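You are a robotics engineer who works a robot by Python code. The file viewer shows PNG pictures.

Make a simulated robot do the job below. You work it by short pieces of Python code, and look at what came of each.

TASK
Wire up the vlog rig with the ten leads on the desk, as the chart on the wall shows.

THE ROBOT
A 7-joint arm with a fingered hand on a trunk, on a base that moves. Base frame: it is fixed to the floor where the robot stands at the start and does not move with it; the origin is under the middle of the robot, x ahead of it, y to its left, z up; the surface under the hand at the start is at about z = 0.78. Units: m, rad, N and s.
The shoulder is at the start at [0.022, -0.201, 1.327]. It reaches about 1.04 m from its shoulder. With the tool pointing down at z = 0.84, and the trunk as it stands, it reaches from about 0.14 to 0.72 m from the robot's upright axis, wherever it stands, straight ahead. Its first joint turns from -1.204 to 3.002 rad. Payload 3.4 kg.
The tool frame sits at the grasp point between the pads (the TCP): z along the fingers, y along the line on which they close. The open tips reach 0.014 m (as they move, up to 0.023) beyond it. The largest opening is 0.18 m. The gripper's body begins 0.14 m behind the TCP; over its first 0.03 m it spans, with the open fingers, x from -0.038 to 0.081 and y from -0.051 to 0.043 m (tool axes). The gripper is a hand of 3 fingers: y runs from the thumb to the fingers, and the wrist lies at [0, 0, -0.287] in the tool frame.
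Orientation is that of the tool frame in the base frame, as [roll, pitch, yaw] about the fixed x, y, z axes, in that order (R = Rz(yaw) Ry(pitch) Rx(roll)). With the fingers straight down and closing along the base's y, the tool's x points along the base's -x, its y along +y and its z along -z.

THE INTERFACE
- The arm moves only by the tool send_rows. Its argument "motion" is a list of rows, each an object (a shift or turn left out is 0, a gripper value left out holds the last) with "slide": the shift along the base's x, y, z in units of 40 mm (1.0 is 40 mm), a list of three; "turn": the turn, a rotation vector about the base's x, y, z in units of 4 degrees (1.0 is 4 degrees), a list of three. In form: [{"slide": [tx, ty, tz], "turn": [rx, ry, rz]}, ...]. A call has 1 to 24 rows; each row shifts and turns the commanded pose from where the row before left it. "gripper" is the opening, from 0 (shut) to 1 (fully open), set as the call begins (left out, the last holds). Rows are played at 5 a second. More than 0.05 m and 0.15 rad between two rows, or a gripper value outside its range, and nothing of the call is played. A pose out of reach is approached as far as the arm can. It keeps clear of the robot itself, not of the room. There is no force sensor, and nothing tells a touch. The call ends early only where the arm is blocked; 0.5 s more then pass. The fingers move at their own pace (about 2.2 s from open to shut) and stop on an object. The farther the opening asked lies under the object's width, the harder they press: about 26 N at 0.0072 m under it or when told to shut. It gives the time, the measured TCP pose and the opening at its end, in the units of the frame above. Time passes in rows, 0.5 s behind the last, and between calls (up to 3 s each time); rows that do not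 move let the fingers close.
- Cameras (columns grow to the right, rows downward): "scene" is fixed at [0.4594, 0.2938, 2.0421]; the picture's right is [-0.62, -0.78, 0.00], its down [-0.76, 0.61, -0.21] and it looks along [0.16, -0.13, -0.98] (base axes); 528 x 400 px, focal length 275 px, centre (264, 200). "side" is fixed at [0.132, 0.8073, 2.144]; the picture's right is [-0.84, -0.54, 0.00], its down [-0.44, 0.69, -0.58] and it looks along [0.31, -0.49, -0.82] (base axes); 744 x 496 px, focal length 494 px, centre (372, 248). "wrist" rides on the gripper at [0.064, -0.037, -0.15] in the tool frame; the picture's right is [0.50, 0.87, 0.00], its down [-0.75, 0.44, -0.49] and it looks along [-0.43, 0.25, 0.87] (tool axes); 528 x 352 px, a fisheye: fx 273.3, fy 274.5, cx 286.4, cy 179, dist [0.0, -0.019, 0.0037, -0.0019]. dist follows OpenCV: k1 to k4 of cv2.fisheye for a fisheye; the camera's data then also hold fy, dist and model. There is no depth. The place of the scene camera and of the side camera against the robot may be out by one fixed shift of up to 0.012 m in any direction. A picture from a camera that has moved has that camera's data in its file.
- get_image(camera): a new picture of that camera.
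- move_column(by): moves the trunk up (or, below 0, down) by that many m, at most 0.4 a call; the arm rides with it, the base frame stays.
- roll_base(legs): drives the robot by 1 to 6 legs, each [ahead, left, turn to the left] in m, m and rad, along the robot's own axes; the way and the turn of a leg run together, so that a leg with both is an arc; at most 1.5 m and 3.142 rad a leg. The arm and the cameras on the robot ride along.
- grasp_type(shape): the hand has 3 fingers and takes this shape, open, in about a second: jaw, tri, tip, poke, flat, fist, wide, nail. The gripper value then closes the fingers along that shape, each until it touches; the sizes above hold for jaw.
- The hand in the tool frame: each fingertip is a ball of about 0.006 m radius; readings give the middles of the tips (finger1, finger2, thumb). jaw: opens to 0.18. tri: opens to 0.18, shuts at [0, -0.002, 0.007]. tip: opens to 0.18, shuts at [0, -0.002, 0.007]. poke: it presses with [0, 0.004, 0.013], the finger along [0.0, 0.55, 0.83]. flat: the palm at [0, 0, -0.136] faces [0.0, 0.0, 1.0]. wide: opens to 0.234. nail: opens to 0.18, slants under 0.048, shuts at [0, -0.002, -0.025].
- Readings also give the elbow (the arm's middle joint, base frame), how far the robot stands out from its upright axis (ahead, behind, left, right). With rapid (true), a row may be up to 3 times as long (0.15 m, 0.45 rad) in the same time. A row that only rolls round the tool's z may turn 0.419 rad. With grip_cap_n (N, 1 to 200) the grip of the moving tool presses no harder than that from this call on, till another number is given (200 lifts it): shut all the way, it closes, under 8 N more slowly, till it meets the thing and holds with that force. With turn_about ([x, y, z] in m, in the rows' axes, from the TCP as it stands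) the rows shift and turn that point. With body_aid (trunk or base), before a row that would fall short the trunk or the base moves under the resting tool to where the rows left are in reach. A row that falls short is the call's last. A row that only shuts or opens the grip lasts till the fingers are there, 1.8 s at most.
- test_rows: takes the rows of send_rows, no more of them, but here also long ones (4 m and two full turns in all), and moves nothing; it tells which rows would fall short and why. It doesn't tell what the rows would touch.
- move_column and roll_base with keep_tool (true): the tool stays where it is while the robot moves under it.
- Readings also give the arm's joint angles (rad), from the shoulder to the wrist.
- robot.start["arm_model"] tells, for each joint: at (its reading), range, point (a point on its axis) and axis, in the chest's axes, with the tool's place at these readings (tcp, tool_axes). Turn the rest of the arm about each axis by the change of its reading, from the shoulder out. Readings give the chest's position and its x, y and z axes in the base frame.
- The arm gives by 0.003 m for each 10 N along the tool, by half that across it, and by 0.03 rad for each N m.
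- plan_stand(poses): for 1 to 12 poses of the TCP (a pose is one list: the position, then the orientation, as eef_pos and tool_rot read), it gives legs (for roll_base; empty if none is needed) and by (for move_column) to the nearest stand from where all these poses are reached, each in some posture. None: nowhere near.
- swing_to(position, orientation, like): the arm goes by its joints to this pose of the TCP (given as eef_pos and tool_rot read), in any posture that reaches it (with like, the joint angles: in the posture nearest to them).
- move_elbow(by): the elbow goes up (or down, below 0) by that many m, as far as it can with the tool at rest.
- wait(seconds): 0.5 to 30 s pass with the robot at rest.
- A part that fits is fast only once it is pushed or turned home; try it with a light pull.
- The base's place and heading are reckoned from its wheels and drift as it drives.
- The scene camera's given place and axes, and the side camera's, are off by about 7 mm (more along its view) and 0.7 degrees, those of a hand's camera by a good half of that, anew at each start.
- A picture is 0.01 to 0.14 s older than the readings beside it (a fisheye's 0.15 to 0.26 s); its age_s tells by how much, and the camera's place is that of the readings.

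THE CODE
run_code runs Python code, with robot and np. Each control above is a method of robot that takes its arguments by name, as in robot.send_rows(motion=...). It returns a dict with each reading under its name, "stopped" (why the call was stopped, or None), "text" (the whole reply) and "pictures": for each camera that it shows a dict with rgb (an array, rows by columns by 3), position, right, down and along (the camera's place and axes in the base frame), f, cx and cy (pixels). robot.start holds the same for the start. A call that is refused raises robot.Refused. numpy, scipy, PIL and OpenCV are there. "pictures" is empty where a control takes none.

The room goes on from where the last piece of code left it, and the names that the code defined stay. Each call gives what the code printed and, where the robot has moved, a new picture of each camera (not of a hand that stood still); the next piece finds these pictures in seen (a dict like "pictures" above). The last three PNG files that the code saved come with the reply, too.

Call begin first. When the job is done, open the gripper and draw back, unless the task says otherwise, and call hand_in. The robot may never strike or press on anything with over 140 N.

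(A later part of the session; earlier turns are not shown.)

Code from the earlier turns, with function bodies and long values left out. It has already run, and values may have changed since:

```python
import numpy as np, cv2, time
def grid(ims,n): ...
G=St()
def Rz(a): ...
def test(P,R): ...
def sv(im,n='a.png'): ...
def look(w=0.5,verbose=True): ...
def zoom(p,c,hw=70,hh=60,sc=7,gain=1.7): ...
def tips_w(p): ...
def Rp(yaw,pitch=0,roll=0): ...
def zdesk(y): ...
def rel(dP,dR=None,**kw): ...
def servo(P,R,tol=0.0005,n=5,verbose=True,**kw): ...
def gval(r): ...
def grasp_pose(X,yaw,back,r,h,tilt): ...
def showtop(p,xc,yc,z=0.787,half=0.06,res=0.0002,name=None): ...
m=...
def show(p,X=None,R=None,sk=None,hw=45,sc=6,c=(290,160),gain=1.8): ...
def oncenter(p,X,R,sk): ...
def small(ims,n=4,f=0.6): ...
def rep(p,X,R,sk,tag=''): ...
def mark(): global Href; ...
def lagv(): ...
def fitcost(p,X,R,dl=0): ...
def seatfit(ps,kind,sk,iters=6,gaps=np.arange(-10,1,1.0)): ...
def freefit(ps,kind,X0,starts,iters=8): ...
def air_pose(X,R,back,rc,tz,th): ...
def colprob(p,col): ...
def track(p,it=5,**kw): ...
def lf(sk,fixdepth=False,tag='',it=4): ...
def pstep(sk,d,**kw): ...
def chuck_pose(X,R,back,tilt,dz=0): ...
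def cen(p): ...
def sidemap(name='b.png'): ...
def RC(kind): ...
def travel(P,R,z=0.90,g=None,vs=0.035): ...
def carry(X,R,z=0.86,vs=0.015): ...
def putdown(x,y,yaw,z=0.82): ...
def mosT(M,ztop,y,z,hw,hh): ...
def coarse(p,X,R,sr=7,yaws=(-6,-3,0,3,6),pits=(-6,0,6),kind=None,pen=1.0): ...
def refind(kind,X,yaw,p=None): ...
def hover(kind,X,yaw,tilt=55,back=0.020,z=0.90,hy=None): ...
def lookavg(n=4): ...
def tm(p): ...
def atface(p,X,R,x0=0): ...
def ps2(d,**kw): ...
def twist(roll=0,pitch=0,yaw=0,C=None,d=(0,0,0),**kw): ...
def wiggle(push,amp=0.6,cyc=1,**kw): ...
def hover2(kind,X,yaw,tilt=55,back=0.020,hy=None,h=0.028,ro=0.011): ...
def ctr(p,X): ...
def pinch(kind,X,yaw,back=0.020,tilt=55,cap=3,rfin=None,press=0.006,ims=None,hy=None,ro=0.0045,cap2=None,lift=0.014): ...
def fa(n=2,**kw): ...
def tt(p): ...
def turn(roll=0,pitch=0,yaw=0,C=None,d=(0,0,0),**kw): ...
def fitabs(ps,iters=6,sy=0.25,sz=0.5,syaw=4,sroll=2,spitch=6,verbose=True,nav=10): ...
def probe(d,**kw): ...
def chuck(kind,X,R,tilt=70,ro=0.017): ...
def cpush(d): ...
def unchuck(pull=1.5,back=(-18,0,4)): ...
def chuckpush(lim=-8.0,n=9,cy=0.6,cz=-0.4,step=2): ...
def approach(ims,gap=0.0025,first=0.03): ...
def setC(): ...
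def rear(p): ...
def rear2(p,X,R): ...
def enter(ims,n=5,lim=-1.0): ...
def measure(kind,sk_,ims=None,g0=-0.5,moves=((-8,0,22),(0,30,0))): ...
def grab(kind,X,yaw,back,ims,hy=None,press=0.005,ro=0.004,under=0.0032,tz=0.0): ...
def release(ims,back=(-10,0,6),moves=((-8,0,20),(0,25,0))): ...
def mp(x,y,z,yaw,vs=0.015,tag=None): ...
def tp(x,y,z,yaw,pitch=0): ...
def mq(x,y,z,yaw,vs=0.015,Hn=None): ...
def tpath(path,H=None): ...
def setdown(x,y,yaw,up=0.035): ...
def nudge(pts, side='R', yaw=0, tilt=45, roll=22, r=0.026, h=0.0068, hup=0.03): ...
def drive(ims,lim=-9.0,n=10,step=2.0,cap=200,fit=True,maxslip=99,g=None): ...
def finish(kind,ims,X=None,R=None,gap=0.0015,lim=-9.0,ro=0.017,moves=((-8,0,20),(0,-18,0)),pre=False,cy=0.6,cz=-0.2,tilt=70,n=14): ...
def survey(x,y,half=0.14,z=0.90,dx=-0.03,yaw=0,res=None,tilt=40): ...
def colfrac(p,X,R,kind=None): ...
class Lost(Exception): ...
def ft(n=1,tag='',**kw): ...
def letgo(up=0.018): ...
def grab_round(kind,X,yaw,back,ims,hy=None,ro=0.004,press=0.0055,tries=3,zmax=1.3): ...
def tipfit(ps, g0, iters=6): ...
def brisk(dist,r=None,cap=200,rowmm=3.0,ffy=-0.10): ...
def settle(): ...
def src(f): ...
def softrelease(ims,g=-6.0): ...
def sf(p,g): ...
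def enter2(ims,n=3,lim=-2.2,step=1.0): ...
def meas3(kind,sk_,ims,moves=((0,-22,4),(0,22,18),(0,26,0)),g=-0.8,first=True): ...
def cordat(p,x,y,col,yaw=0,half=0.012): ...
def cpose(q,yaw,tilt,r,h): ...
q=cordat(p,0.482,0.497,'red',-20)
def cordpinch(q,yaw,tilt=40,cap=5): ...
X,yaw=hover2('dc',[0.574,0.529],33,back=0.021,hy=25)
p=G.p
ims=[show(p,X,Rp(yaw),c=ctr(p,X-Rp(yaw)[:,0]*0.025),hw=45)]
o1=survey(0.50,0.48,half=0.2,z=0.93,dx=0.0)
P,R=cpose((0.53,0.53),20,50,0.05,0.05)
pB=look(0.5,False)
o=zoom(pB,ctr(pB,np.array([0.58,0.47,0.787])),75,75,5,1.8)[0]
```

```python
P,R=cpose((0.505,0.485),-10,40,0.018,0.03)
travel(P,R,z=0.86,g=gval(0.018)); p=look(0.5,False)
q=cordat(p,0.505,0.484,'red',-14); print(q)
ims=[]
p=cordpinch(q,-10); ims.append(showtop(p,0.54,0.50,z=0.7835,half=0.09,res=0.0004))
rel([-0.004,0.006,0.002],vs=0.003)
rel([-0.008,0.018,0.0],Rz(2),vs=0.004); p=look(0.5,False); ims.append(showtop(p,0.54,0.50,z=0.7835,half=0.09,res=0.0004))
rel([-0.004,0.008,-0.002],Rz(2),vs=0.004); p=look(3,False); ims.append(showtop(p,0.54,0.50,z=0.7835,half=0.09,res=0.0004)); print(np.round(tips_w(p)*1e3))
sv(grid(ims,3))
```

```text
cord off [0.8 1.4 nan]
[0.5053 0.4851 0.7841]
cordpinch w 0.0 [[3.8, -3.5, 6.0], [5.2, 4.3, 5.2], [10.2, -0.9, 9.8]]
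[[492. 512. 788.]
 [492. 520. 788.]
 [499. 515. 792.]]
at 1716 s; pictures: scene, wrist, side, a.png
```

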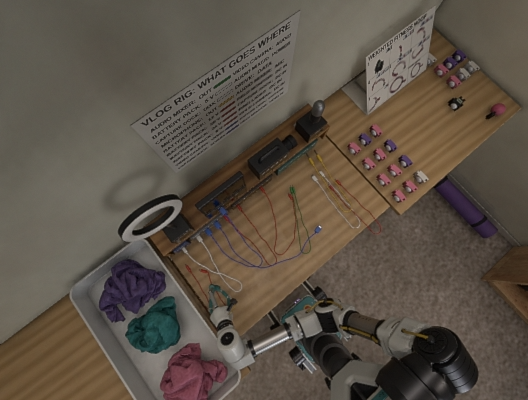

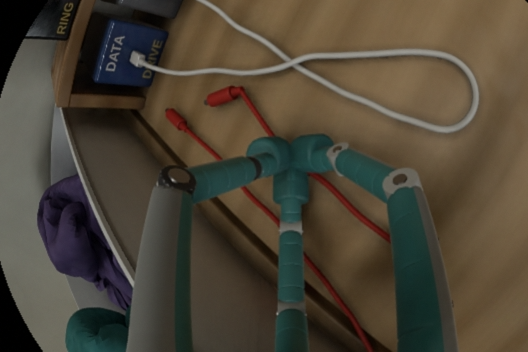

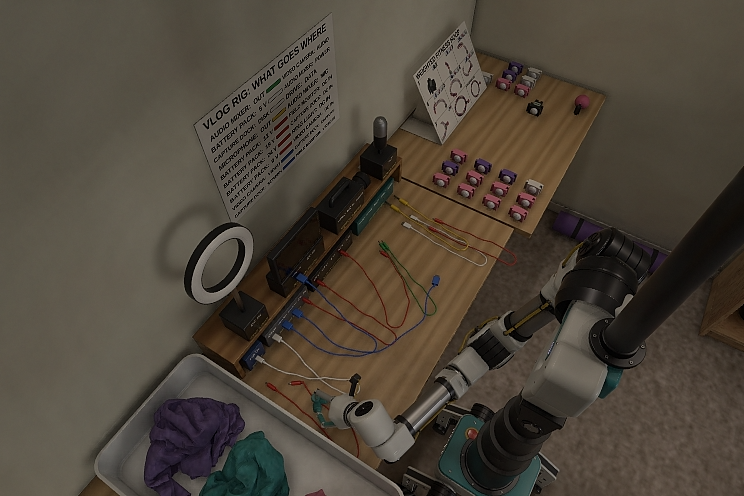

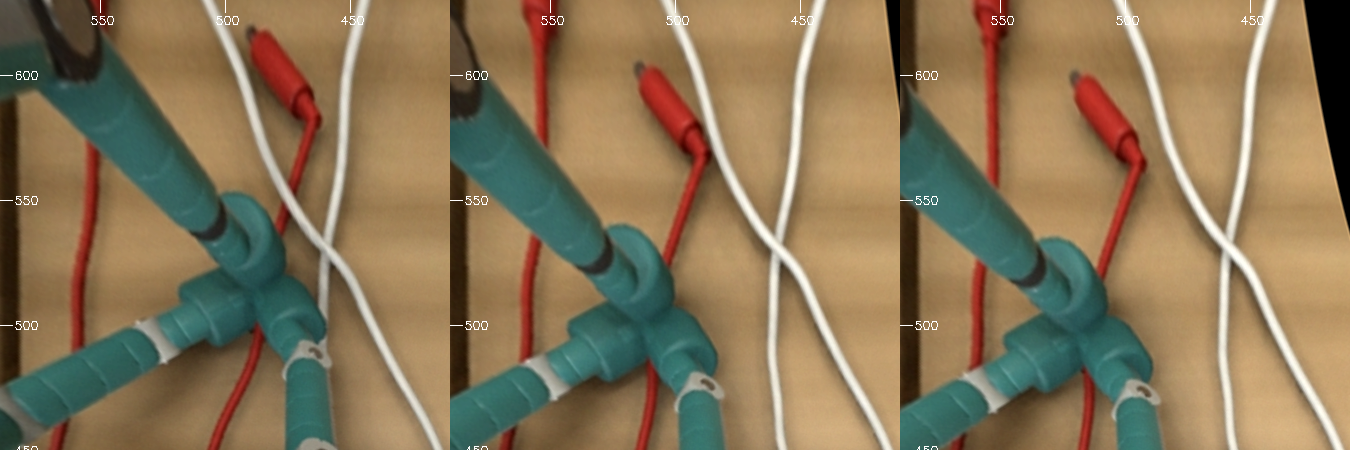

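```python
ims=[]
def tv(p): return showtop(p,0.54,0.50,z=0.7835,half=0.09,res=0.0004)
rel([-0.002,0.009,-0.0005],Rz(3),vs=0.004); p=look(2,False); ims.append(tv(p))
rel([0,0,0],gripper=gval(0.013),hold=3,grip_cap_n=2); p=look(0.5,False); ims.append(tv(p))
p=look(2,False); ims.append(tv(p))
sv(grid(ims,3))
```

```text
at 1725 s; pictures: scene, wrist, side, a.png
```

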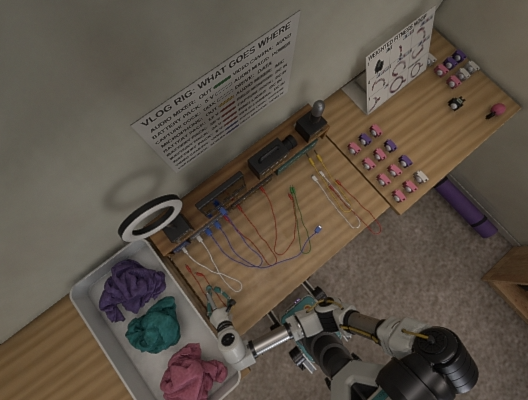

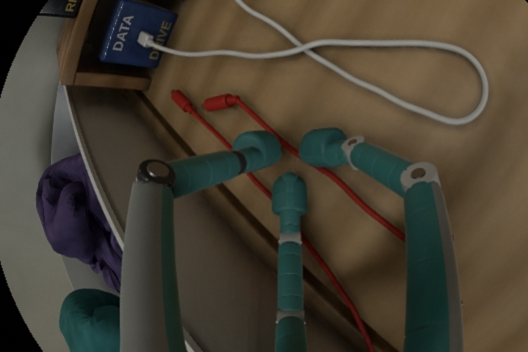

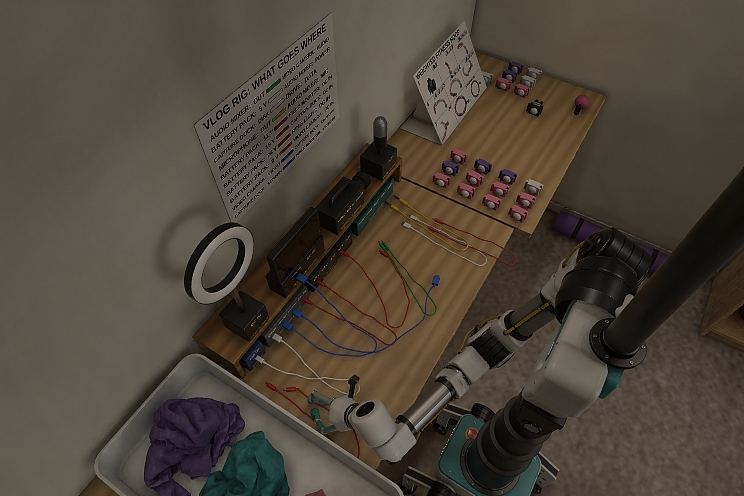

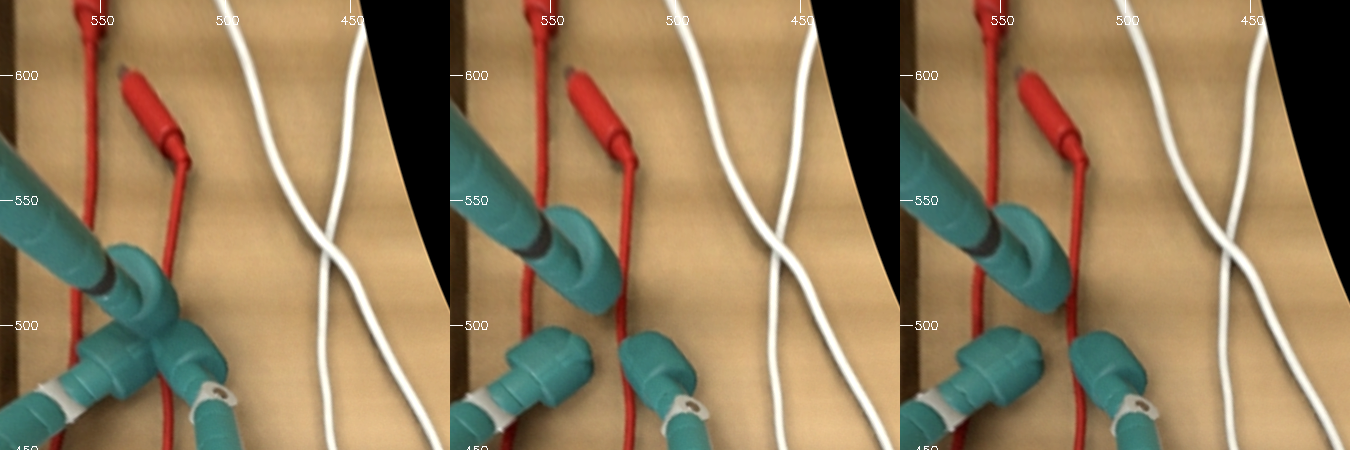

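```python
ims=[]
rel([0,0,0],gripper=gval(0.02),hold=2,grip_cap_n=200); p=look(0.5,False); ims.append(tv(p))
rel([0,0,0.012],vs=0.006); p=look(0.5,False); ims.append(tv(p))
p=look(3,False); ims.append(tv(p))
sv(grid(ims,3))
```

```text
at 1732 s; pictures: scene, wrist, side, a.png
```

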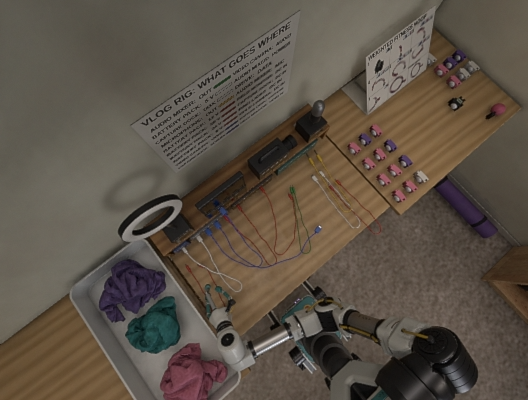

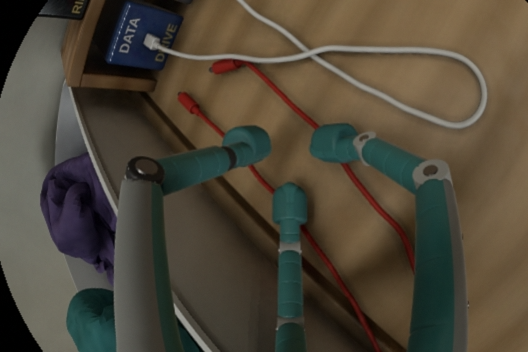

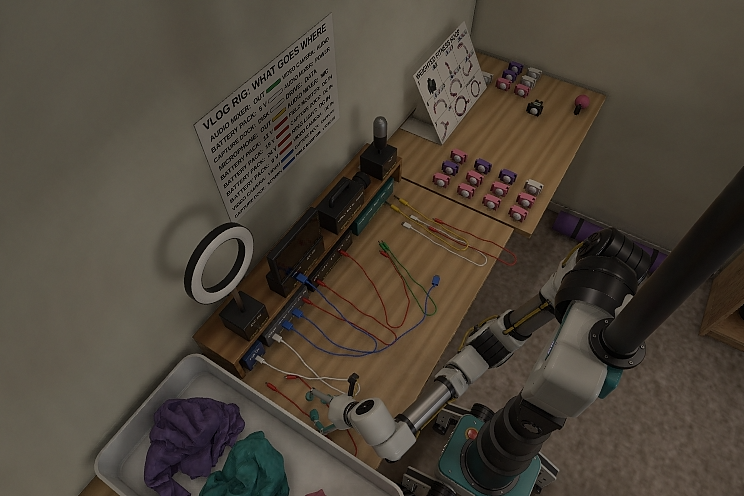

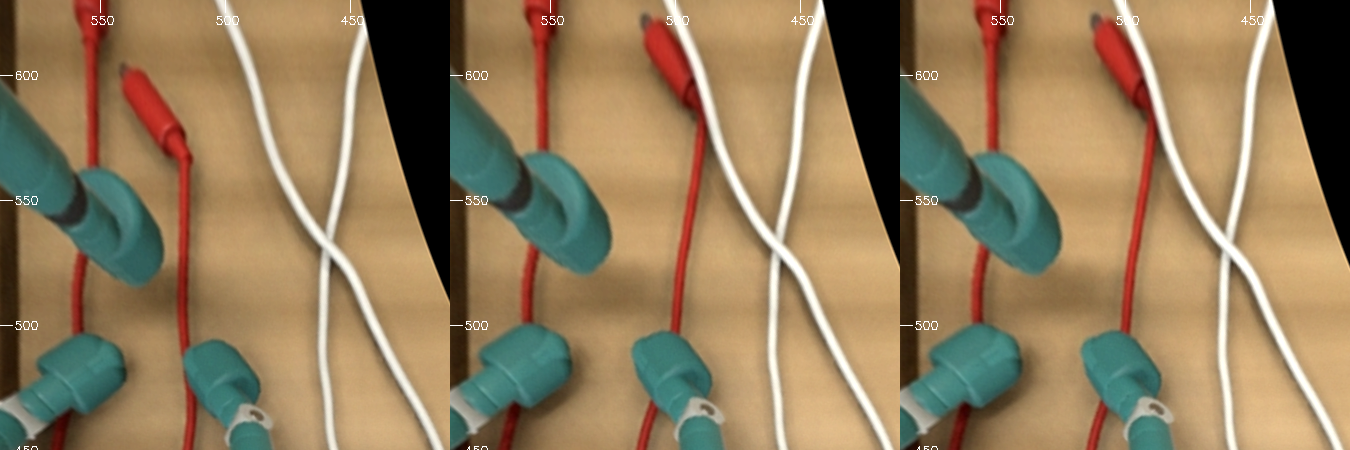

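```python
ims=[]
def tv2(p): return showtop(p,0.47,0.50,z=0.7835,half=0.19,res=0.0008)
q=cordat(G.p,0.51,0.498,'red',-8); print(q)
p=cordpinch(q,-3)
rel([-0.01,0.004,0.004],vs=0.004)
rel([-0.05,0.008,0.004],vs=0.008); p=look(0.5,False); ims.append(tv2(p))
rel([-0.06,0.004,0.0],vs=0.008); p=look(2,False); ims.append(tv2(p)); print(np.round(tips_w(p)*1e3))
sv(grid(ims,2))
```

```text
cord off [0.4 0.8 1.3]
[0.5101 0.4988 0.7841]
cordpinch w 0.0 [[2.7, -5.2, 6.1], [2.7, 5.7, 5.5], [8.8, -0.6, 10.5]]
[[395. 509. 797.]
 [395. 520. 796.]
 [401. 514. 801.]]
at 1747 s; pictures: scene, wrist, side, a.png
```

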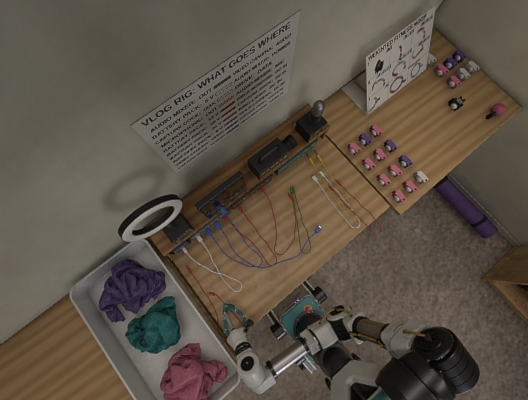

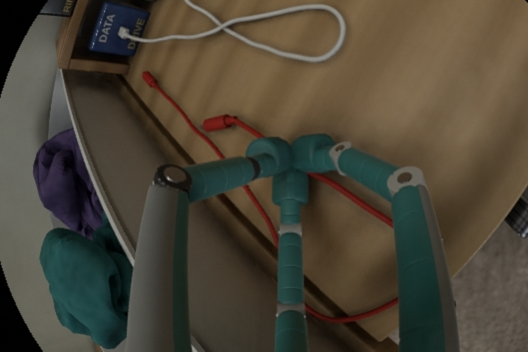

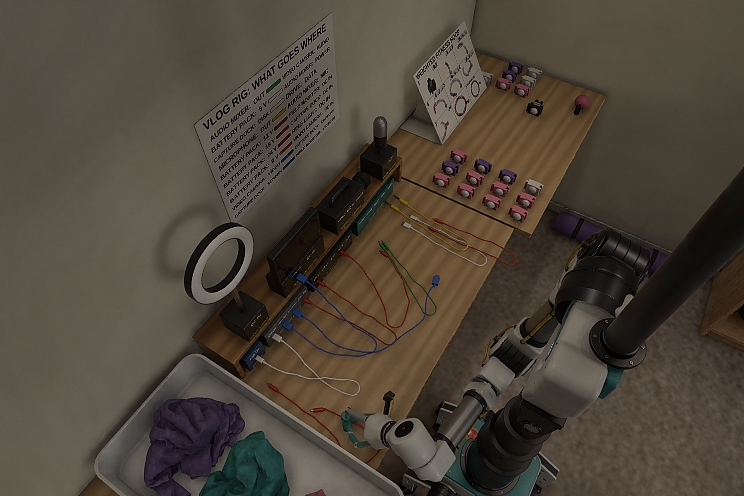

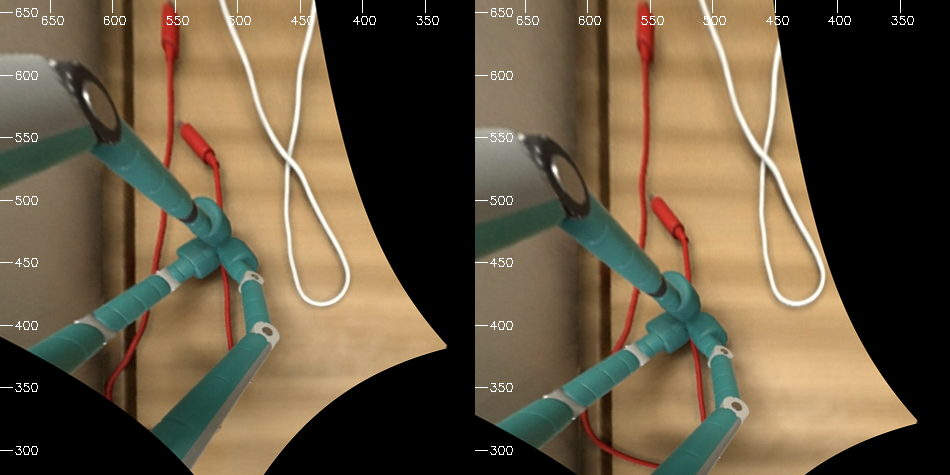

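```python
ims=[]
rel([0,-0.006,-0.008],vs=0.004); robot.wait(seconds=3)
rel([0,0,0],gripper=gval(0.012),hold=3,grip_cap_n=2); p=look(1,False); ims.append(tv2(p))
rel([0,0,0.03],vs=0.006,gripper=gval(0.02),grip_cap_n=200); p=look(1,False); ims.append(tv2(p))
sv(grid(ims,2))
```

```text
at 1757 s; pictures: scene, wrist, side, a.png
```

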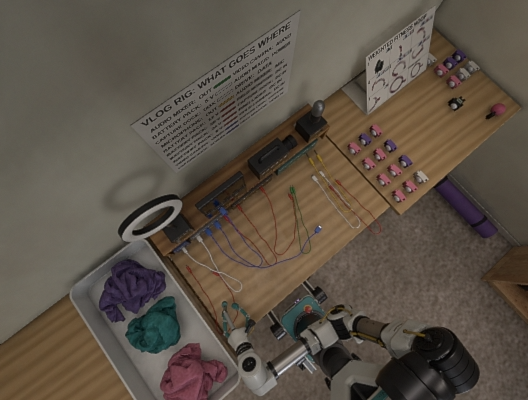

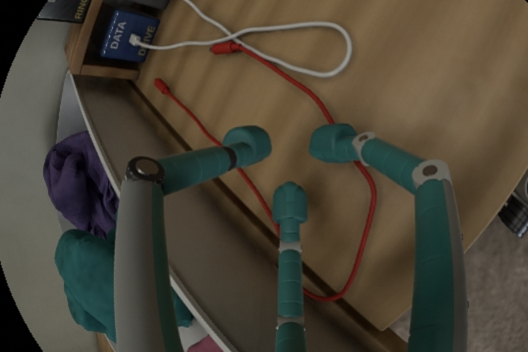

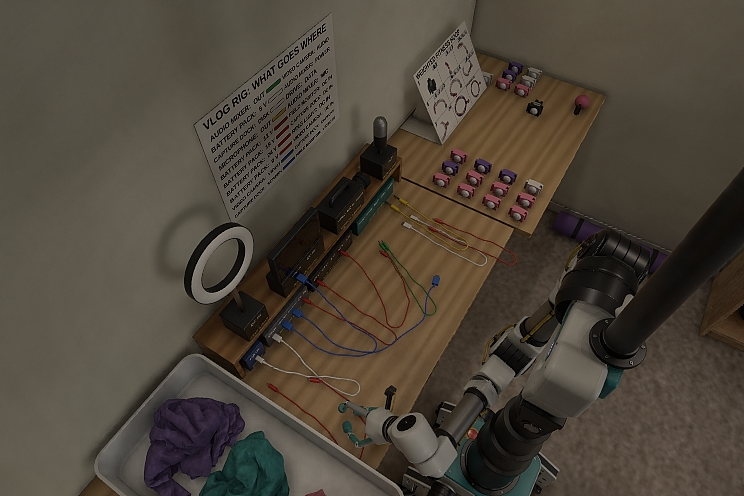

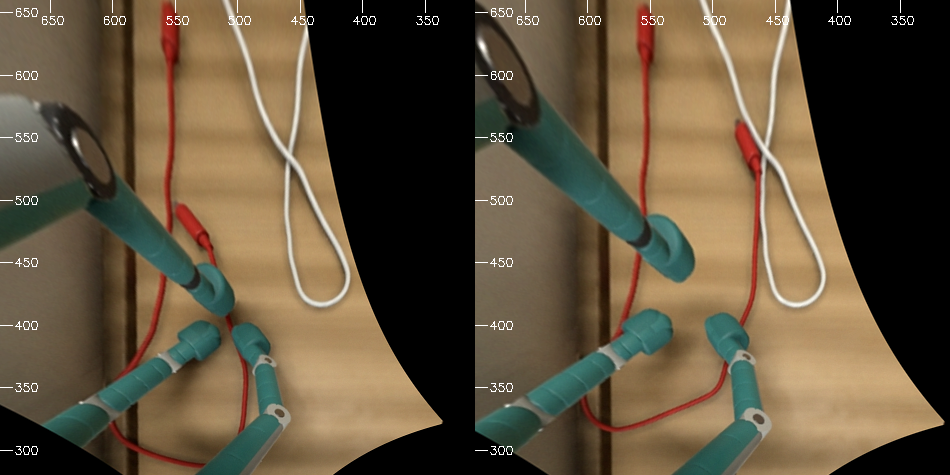

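```python
ims=[]
def mid2(p): t=tips_w(p); return (t[0]+t[1])/2
q=cordat(G.p,0.385,0.482,'red',-15,half=0.02); print(q)
P,R=cpose((0.385,q[1]),0,45,0.018,0.02); p=G.p
rel(P-p['Pt'],R@p['Rt'].T,vs=0.008,gripper=gval(0.018)); p=look(0.5,False)
m=mid2(p); rel(np.array([0.385,q[1],zdesk(0.5)+0.007])-m,vs=0.004); p=look(0.5,False); print(np.round(tips_w(p)*1e3,1)); ims.append(tv2(p))
m=mid2(p); rel(np.array([0.395,0.512,zdesk(0.5)+0.0066])-m,vs=0.005); p=look(0.5,False); ims.append(tv2(p))
P,R=cpose((0.46,0.514),5,55,0.018,0.0068); rel(P-p['Pt'],R@p['Rt'].T,vs=0.006); p=look(0.5,False); print(np.round(tips_w(p)*1e3,1)); ims.append(tv2(p))
sv(grid(ims,3))
```

```text
cord off [nan nan nan]
code205:8: RuntimeWarning: Mean of empty slice
  print('cord off',np.round(np.array(out)*1e3,1)); o=np.nanmean(out)
[nan nan nan]
Traceback (most recent call last):
  File "code214", line 5, in <module>
    rel(P-p['Pt'],R@p['Rt'].T,vs=0.008,gripper=gval(0.018)); p=look(0.5,False)
    ~~~^^^^^^^^^^^^^^^^^^^^^^^^^^^^^^^^^^^^^^^^^^^^^^^^^^^^
  File "code27", line 4, in rel
    return go(G.P+np.array(dP),G.R if dR is None else dR@G.R,**kw)
  File "code6", line 22, in go
    rows=rows_to(G.P,G.R,P,R,vs,vr)+[Z]*hold
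         ~~~~~~~^^^^^^^^^^^^^^^^^^^
  File "code6", line 9, in rows_to
    n=max(1,int(np.ceil(max(np.linalg.norm(dP)/vs,np.linalg.norm(rv)/vr))))
            ~~~^^^^^^^^^^^^^^^^^^^^^^^^^^^^^^^^^^^^^^^^^^^^^^^^^^^^^^^^^^^
ValueError: cannot convert float NaN to integer
at 1757 s; pictures: none, as the robot has not moved
```

```python
ims=[]; q=np.array([0.385,0.480])
P,R=cpose((0.385,q[1]),0,45,0.018,0.02); p=G.p
rel(P-p['Pt'],R@p['Rt'].T,vs=0.008,gripper=gval(0.018)); p=look(0.5,False)
m=mid2(p); rel(np.array([0.385,q[1],zdesk(0.5)+0.007])-m,vs=0.004); p=look(0.5,False); print(np.round(tips_w(p)*1e3,1)); ims.append(tv2(p))
m=mid2(p); rel(np.array([0.395,0.512,zdesk(0.5)+0.0066])-m,vs=0.005); p=look(0.5,False); ims.append(tv2(p))
P,R=cpose((0.46,0.514),5,55,0.018,0.0068); rel(P-p['Pt'],R@p['Rt'].T,vs=0.006); p=look(0.5,False); print(np.round(tips_w(p)*1e3,1)); ims.append(tv2(p))
sv(grid(ims,3))
```

```text
[[385.3 462.8 789.8]
 [385.7 495.  789.9]
 [405.2 479.4 809.6]]
[[460.5 496.3 790. ]
 [458.4 528.4 790. ]
 [475.3 514.2 813. ]]
at 1766 s; pictures: scene, wrist, side, a.png
```

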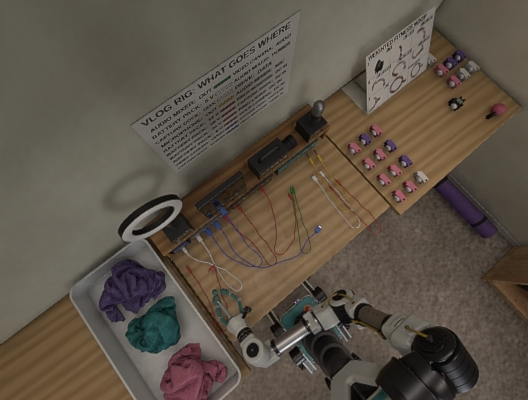

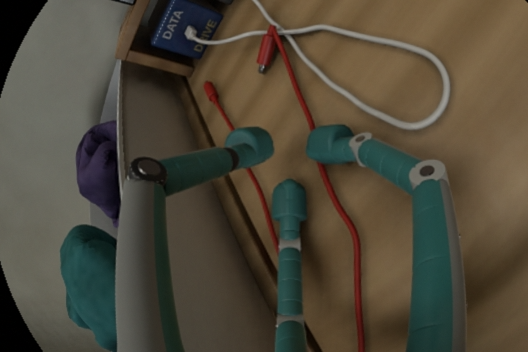

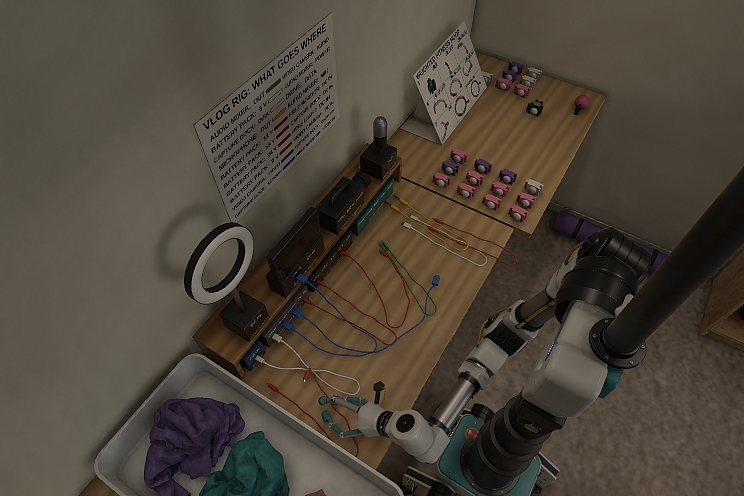

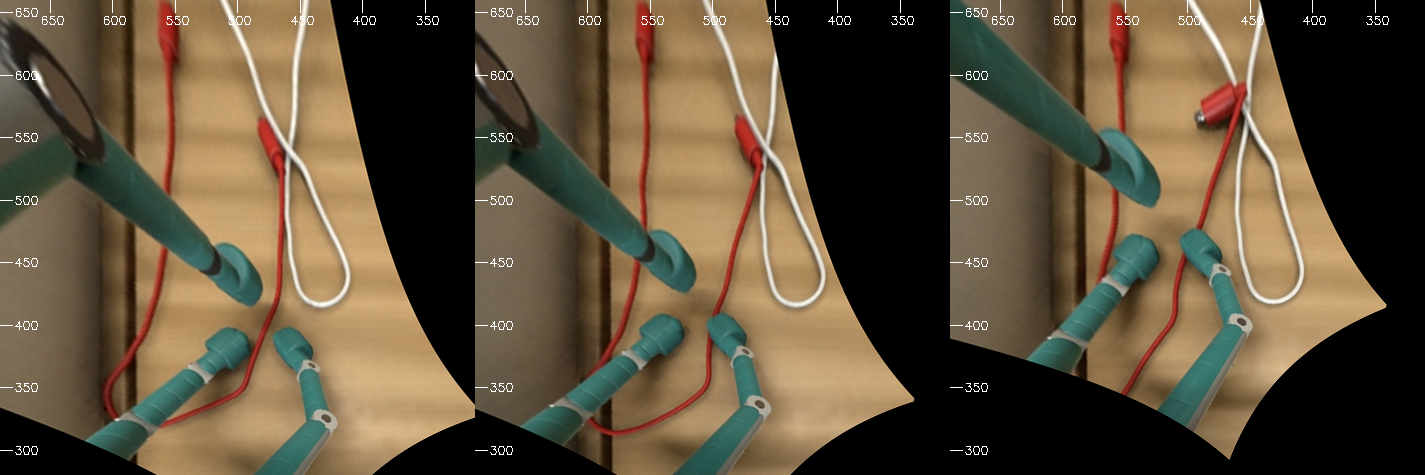

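```python
ims=[]
rel([-0.05,-0.002,-0.001],vs=0.006); p=look(0.5,False); ims.append(tv2(p))
rel([0,-0.02,0.0],vs=0.006); rel([0,0,0.03],vs=0.008); p=look(1,False); ims.append(tv2(p))
sv(grid(ims,2))
```

```text
at 1773 s; pictures: scene, wrist, side, a.png
```

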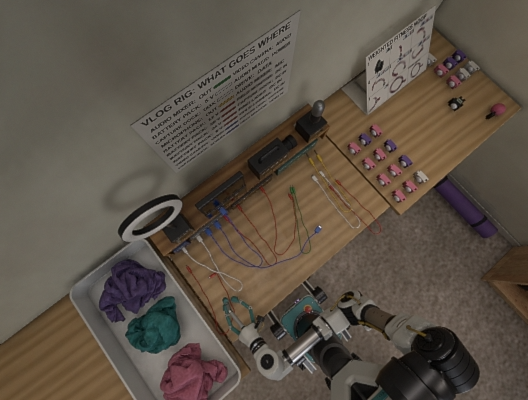

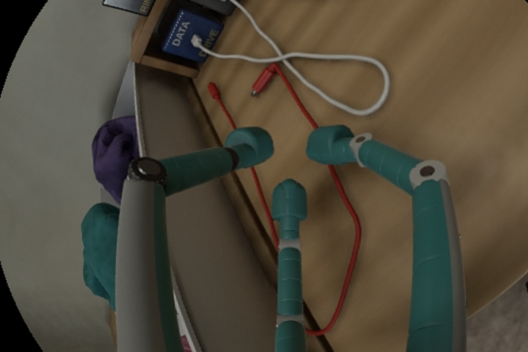

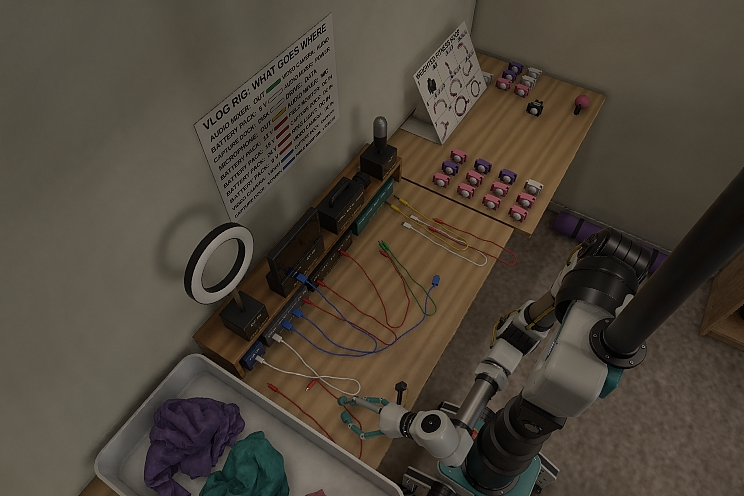

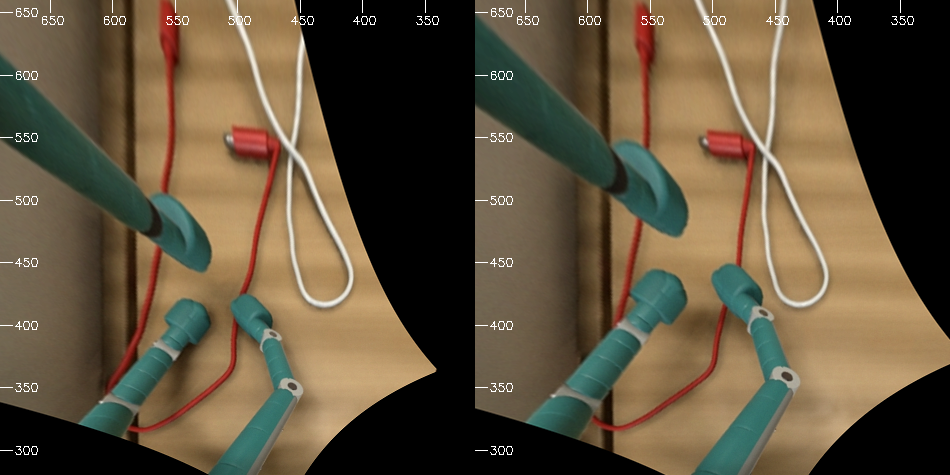

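```python
ims=[]
q=cordat(G.p,0.485,0.479,'red',-5); print(q)
P,R=cpose(q[:2]+[0,0.002],-5,40,0.012,0.028); p=G.p
rel(P-p['Pt'],R@p['Rt'].T,vs=0.012,gripper=gval(0.012)); look(0.5,False)
p=cordpinch(q+[0,0.0015,0],-5); ims.append(show(p,hw=110,sc=2.5,c=(280,130)))
rel([-0.025,0.008,0.012],vs=0.005); p=look(0.5,False); ims.append(show(p,hw=110,sc=2.5,c=(280,130)))
rel([-0.005,0,0.045],vs=0.008); p=look(0.5,False); ims.append(show(p,hw=110,sc=2.5,c=(280,130))); print(np.round(tips_w(p)*1e3))
sv(grid(ims,3))
```

```text
cord off [-2.9 -3.4 -3.9]
[0.4847 0.4756 0.7841]
cordpinch w 0.0 [[1.5, -5.8, 6.2], [2.5, 4.7, 7.1], [8.5, -0.6, 10.4]]
Traceback (most recent call last):
  File "code217", line 5, in <module>
    p=cordpinch(q+[0,0.0015,0],-5); ims.append(show(p,hw=110,sc=2.5,c=(280,130)))
                                               ~~~~^^^^^^^^^^^^^^^^^^^^^^^^^^^^^
  File "code39", line 34, in show
    o,fw,_=zoom(p,c,hw,hw,sc,gain)
           ~~~~^^^^^^^^^^^^^^^^^^^
  File "code20", line 33, in zoom
    o=cv2.warpAffine(p['rgb'],M,(2*hw*sc,2*hh*sc),flags=cv2.INTER_CUBIC|cv2.WARP_INVERSE_MAP)
cv2.error: OpenCV(4.12.0) :-1: error: (-5:Bad argument) in function 'warpAffine'
> Overload resolution failed:
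>  - Can't parse 'dsize'. Sequence item with index 0 has a wrong type
>  - Can't parse 'dsize'. Sequence item with index 0 has a wrong type
at 1780 s; pictures: scene, wrist, side
```

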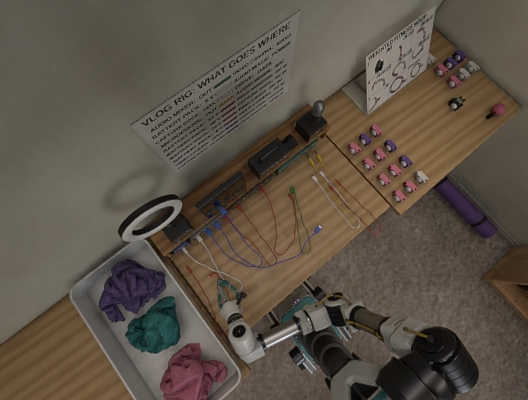

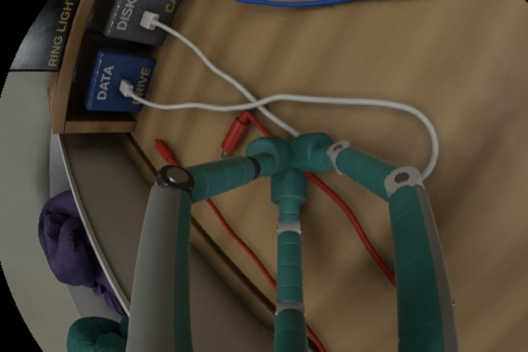

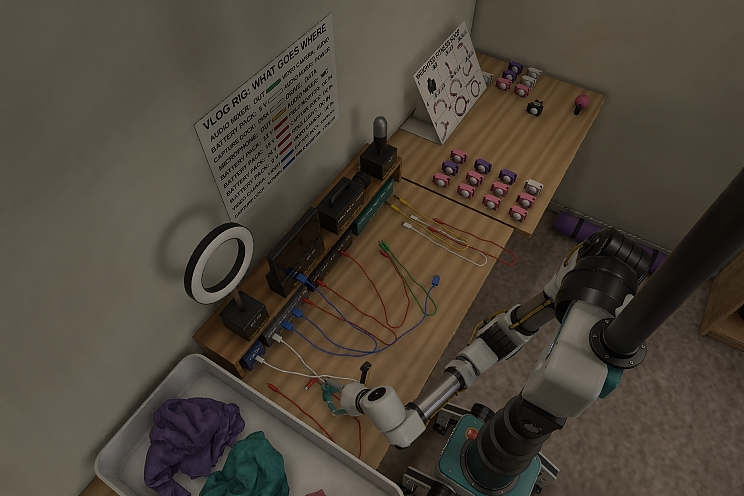

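```python
ims=[]
def wz(p): return show(p,hw=100,sc=3,c=(280,140))
rel([-0.025,0.012,0.008],vs=0.005); p=look(0.5,False); ims.append(wz(p))
rel([-0.005,0,0.05],vs=0.008); p=look(0.5,False); ims.append(wz(p)); print(np.round(tips_w(p)*1e3))
sv(grid(ims,2))
```

```text
[[456. 484. 845.]
 [457. 492. 845.]
 [463. 487. 850.]]
at 1787 s; pictures: scene, wrist, side, a.png
```

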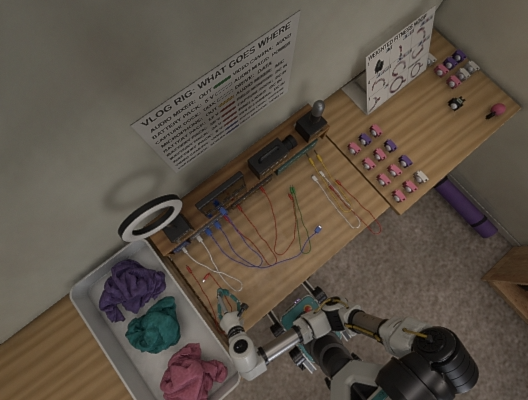

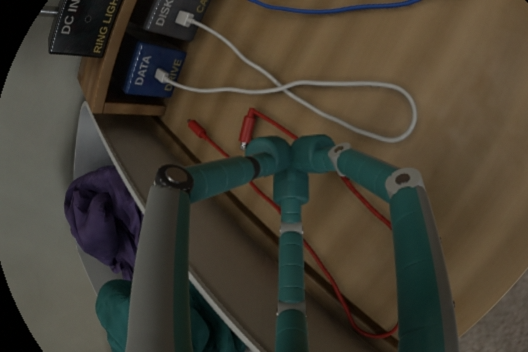

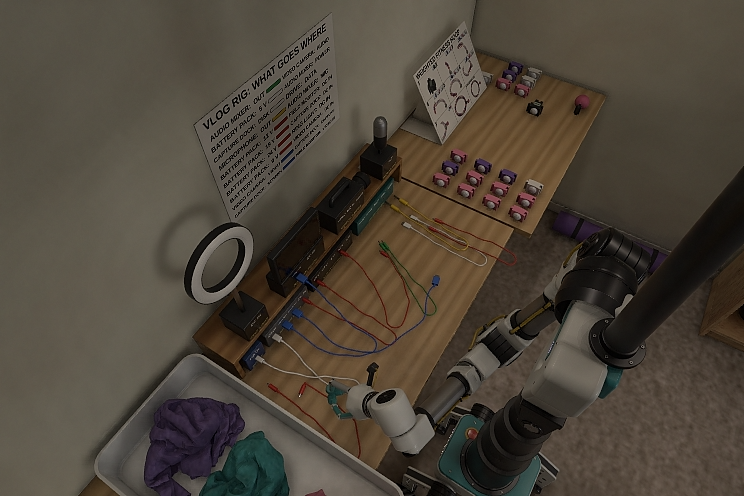

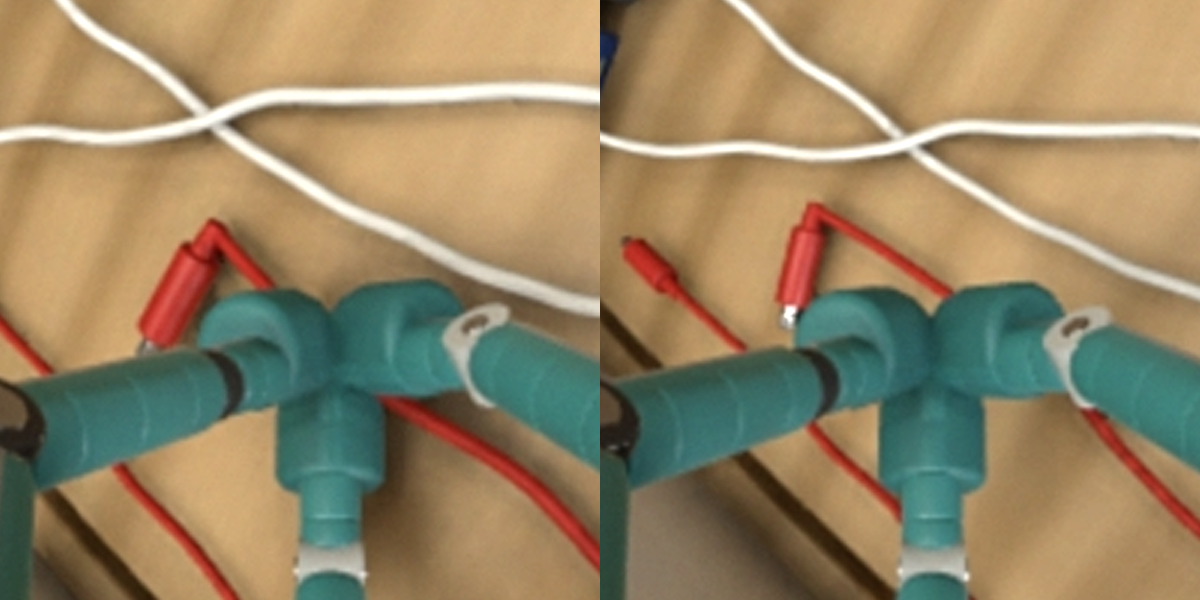

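```python
rel([0.02,-0.01,0.0],vs=0.01,gripper=gval(0.05),grip_cap_n=200,hold=3); p=look(0.5,False)
showtop(p,0.52,0.50,z=0.787,half=0.08,name='b.png')
```

```text
at 1791 s; pictures: scene, wrist, side, b.png
```

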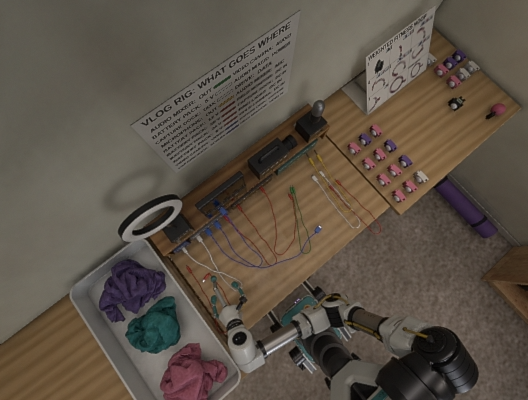

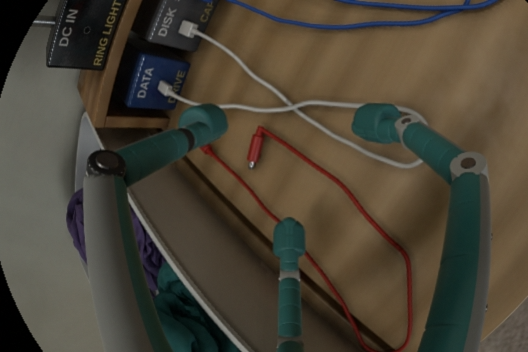

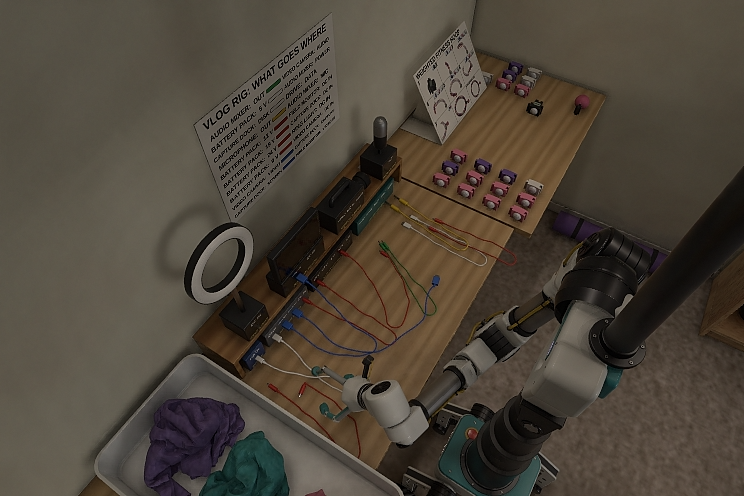

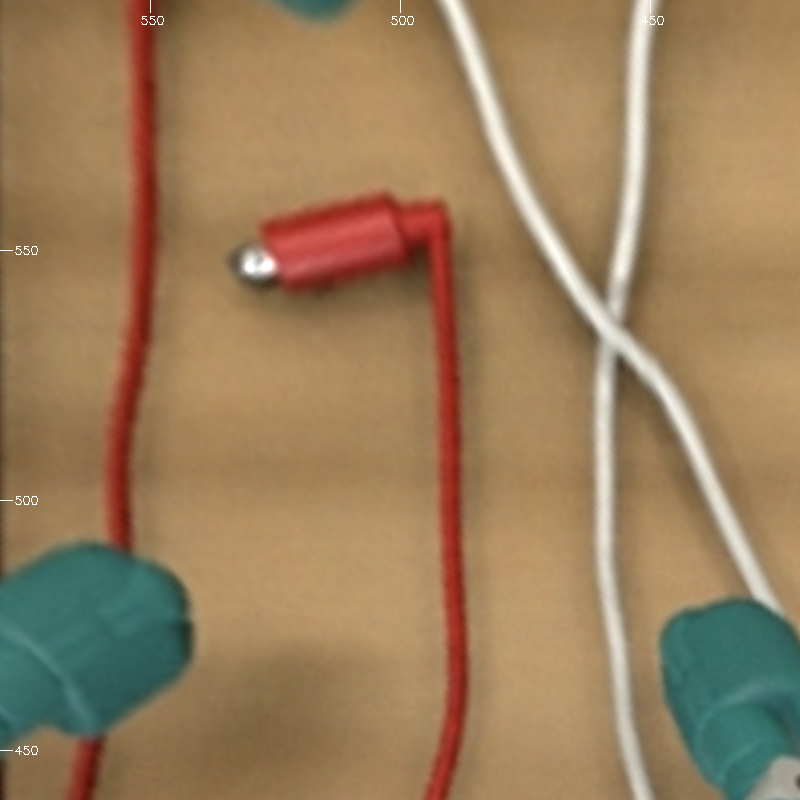

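```python
sk='b24'
X,yaw=refind('dc',[0.548,0.525],103)
P,R=grasp_pose(np.array([X[0],X[1],0.787]),84,0.021,RC('dc'),0.028,55)
print(test(P+[0,0,0.03],R)[:300]); print(test(P-[0,0,0.022],R)[:300])
```

```text
found [548.  524.1 787.2] 103.4 cost 0.31 nlm 11
every row is in reach
fingertips at the last pose, as now bent (base frame): [[0.591, 0.488, 0.822], [0.504, 0.498, 0.822], [0.552, 0.536, 0.884]]
every row is in reach
fingertips at the last pose, as now bent (base frame): [[0.591, 0.488, 0.77], [0.504, 0.498, 0.77], [0.552, 0.536, 0.832]]
at 1791 s; pictures: scene, wrist, side
```

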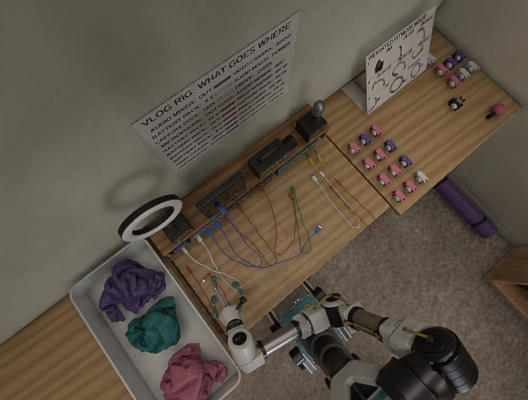

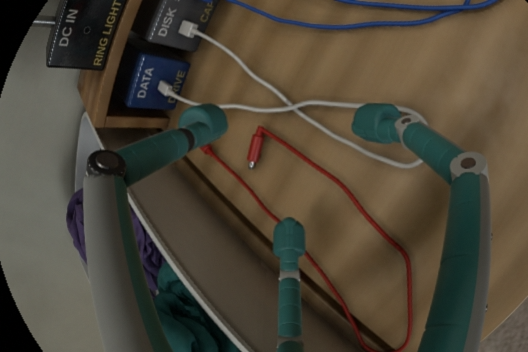

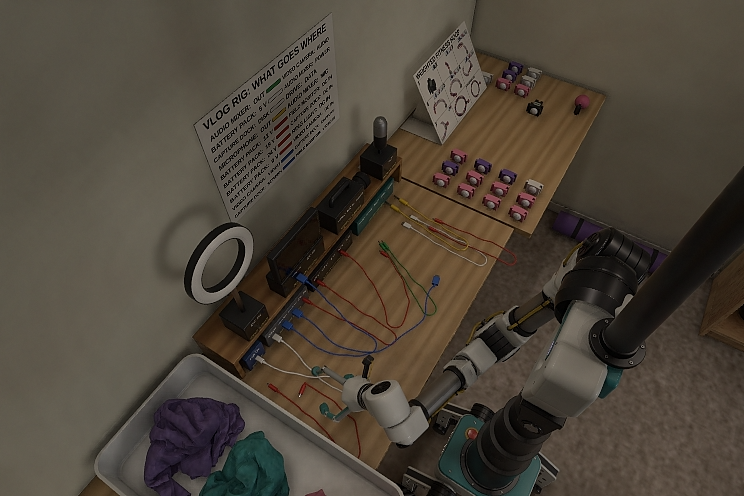

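```python
p=G.p
rel(P+[0,0,0.03]-p['Pt'],R@p['Rt'].T,vs=0.015,vr=0.07,gripper=gval(RC('dc')+0.011)); p=look(0.5,False)
X,yaw=hover2('dc',X,yaw,back=0.021,hy=86); p=G.p
sv(grid([show(p,X,Rp(yaw),c=ctr(p,X-Rp(yaw)[:,0]*0.02),hw=45)],1))
```

```text
found [549.2 523.9 787.2] 104.1 cost 0.14 nlm 0
at 1799 s; pictures: scene, wrist, side, a.png
```

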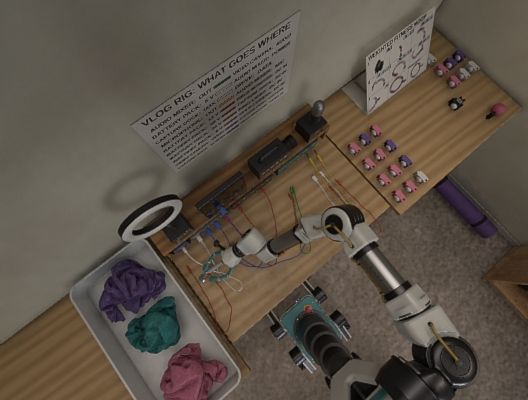

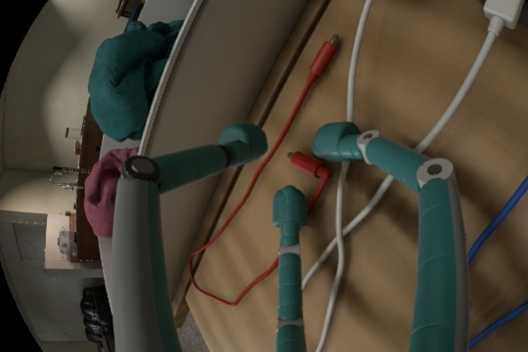

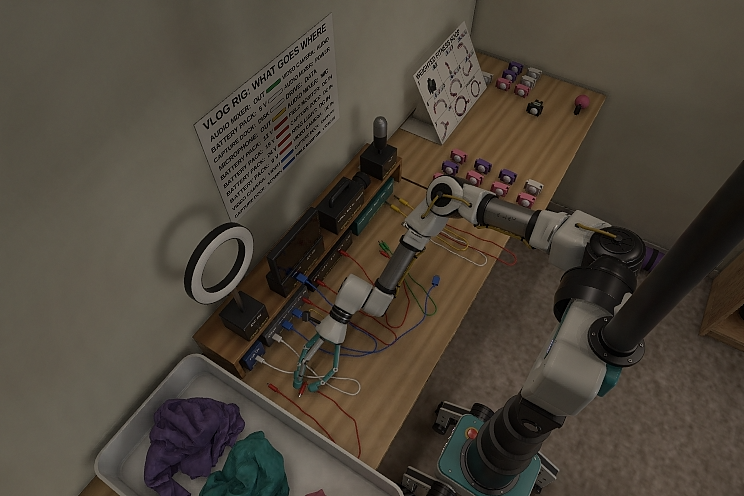

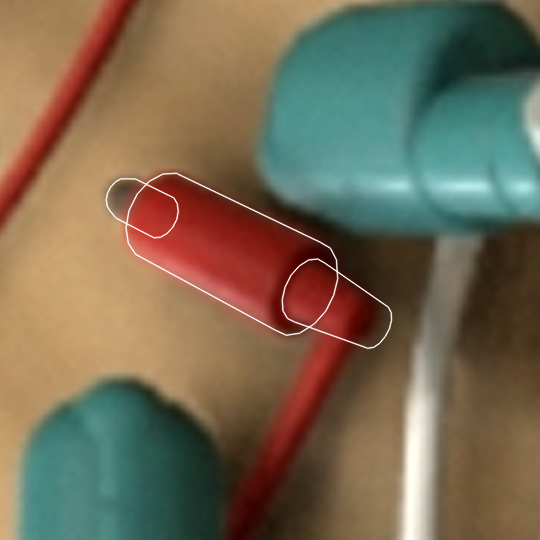

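```python
print(G.r['elbow']); ims=[]
p,X,R=grab_round('dc',X,yaw,0.0215,ims,hy=92)
p,X,R,t=settle(); ims.append(show(p,X,R))
small(ims,4,0.7)
```

```text
[0.3895, 0.0355, 1.233]
down [[-23.6, -13.1, 3.1], [-19.8, 14.5, 3.5], [-9.0, -2.6, 22.9]]
shut 0.009 [[-23.7, -9.9, -1.3], [-17.0, 11.3, 0.3], [-11.5, -2.4, 13.2]] [0.85 1.85 0.  ] 5.3 lag [-0.3  0.7  1.2]
poor grip, again
found [542.9 521.6 787.2] 105.8 cost 0.23 nlm 0
down [[-26.2, -12.0, 3.0], [-19.7, 15.2, 2.0], [-9.7, -1.9, 22.4]]
shut 0.0102 [[-31.0, -9.1, -0.3], [-21.8, 11.0, -1.1], [-17.5, -2.6, 14.6]] [4.77 4.01 0.01] 10.7 lag [-0.   0.7  1.3]
lifted tip [-175.28  360.6   -22.38] ypr [117.9   3.8   0. ] mid [-24.7   1.6   1.2] dl -0.07 cost 0.35 nlm 0 t 1825
[[-29.4, -7.8, -0.3], [-20.0, 11.0, -0.5], [-15.6, -3.0, 13.7]] col 0.7916666666666666
settled tip [-172.39  363.86  -22.67] ypr [110.8   4.    0. ] mid [-26.2   1.    1.3] dl -0.02 cost 0.26 nlm 0 t 1827
[[-29.4, -8.2, -0.4], [-23.0, 10.1, -0.6], [-16.9, -2.2, 14.0]] w 0.0103 col 1.0
at 1827 s; pictures: scene, wrist, side, a.png
```

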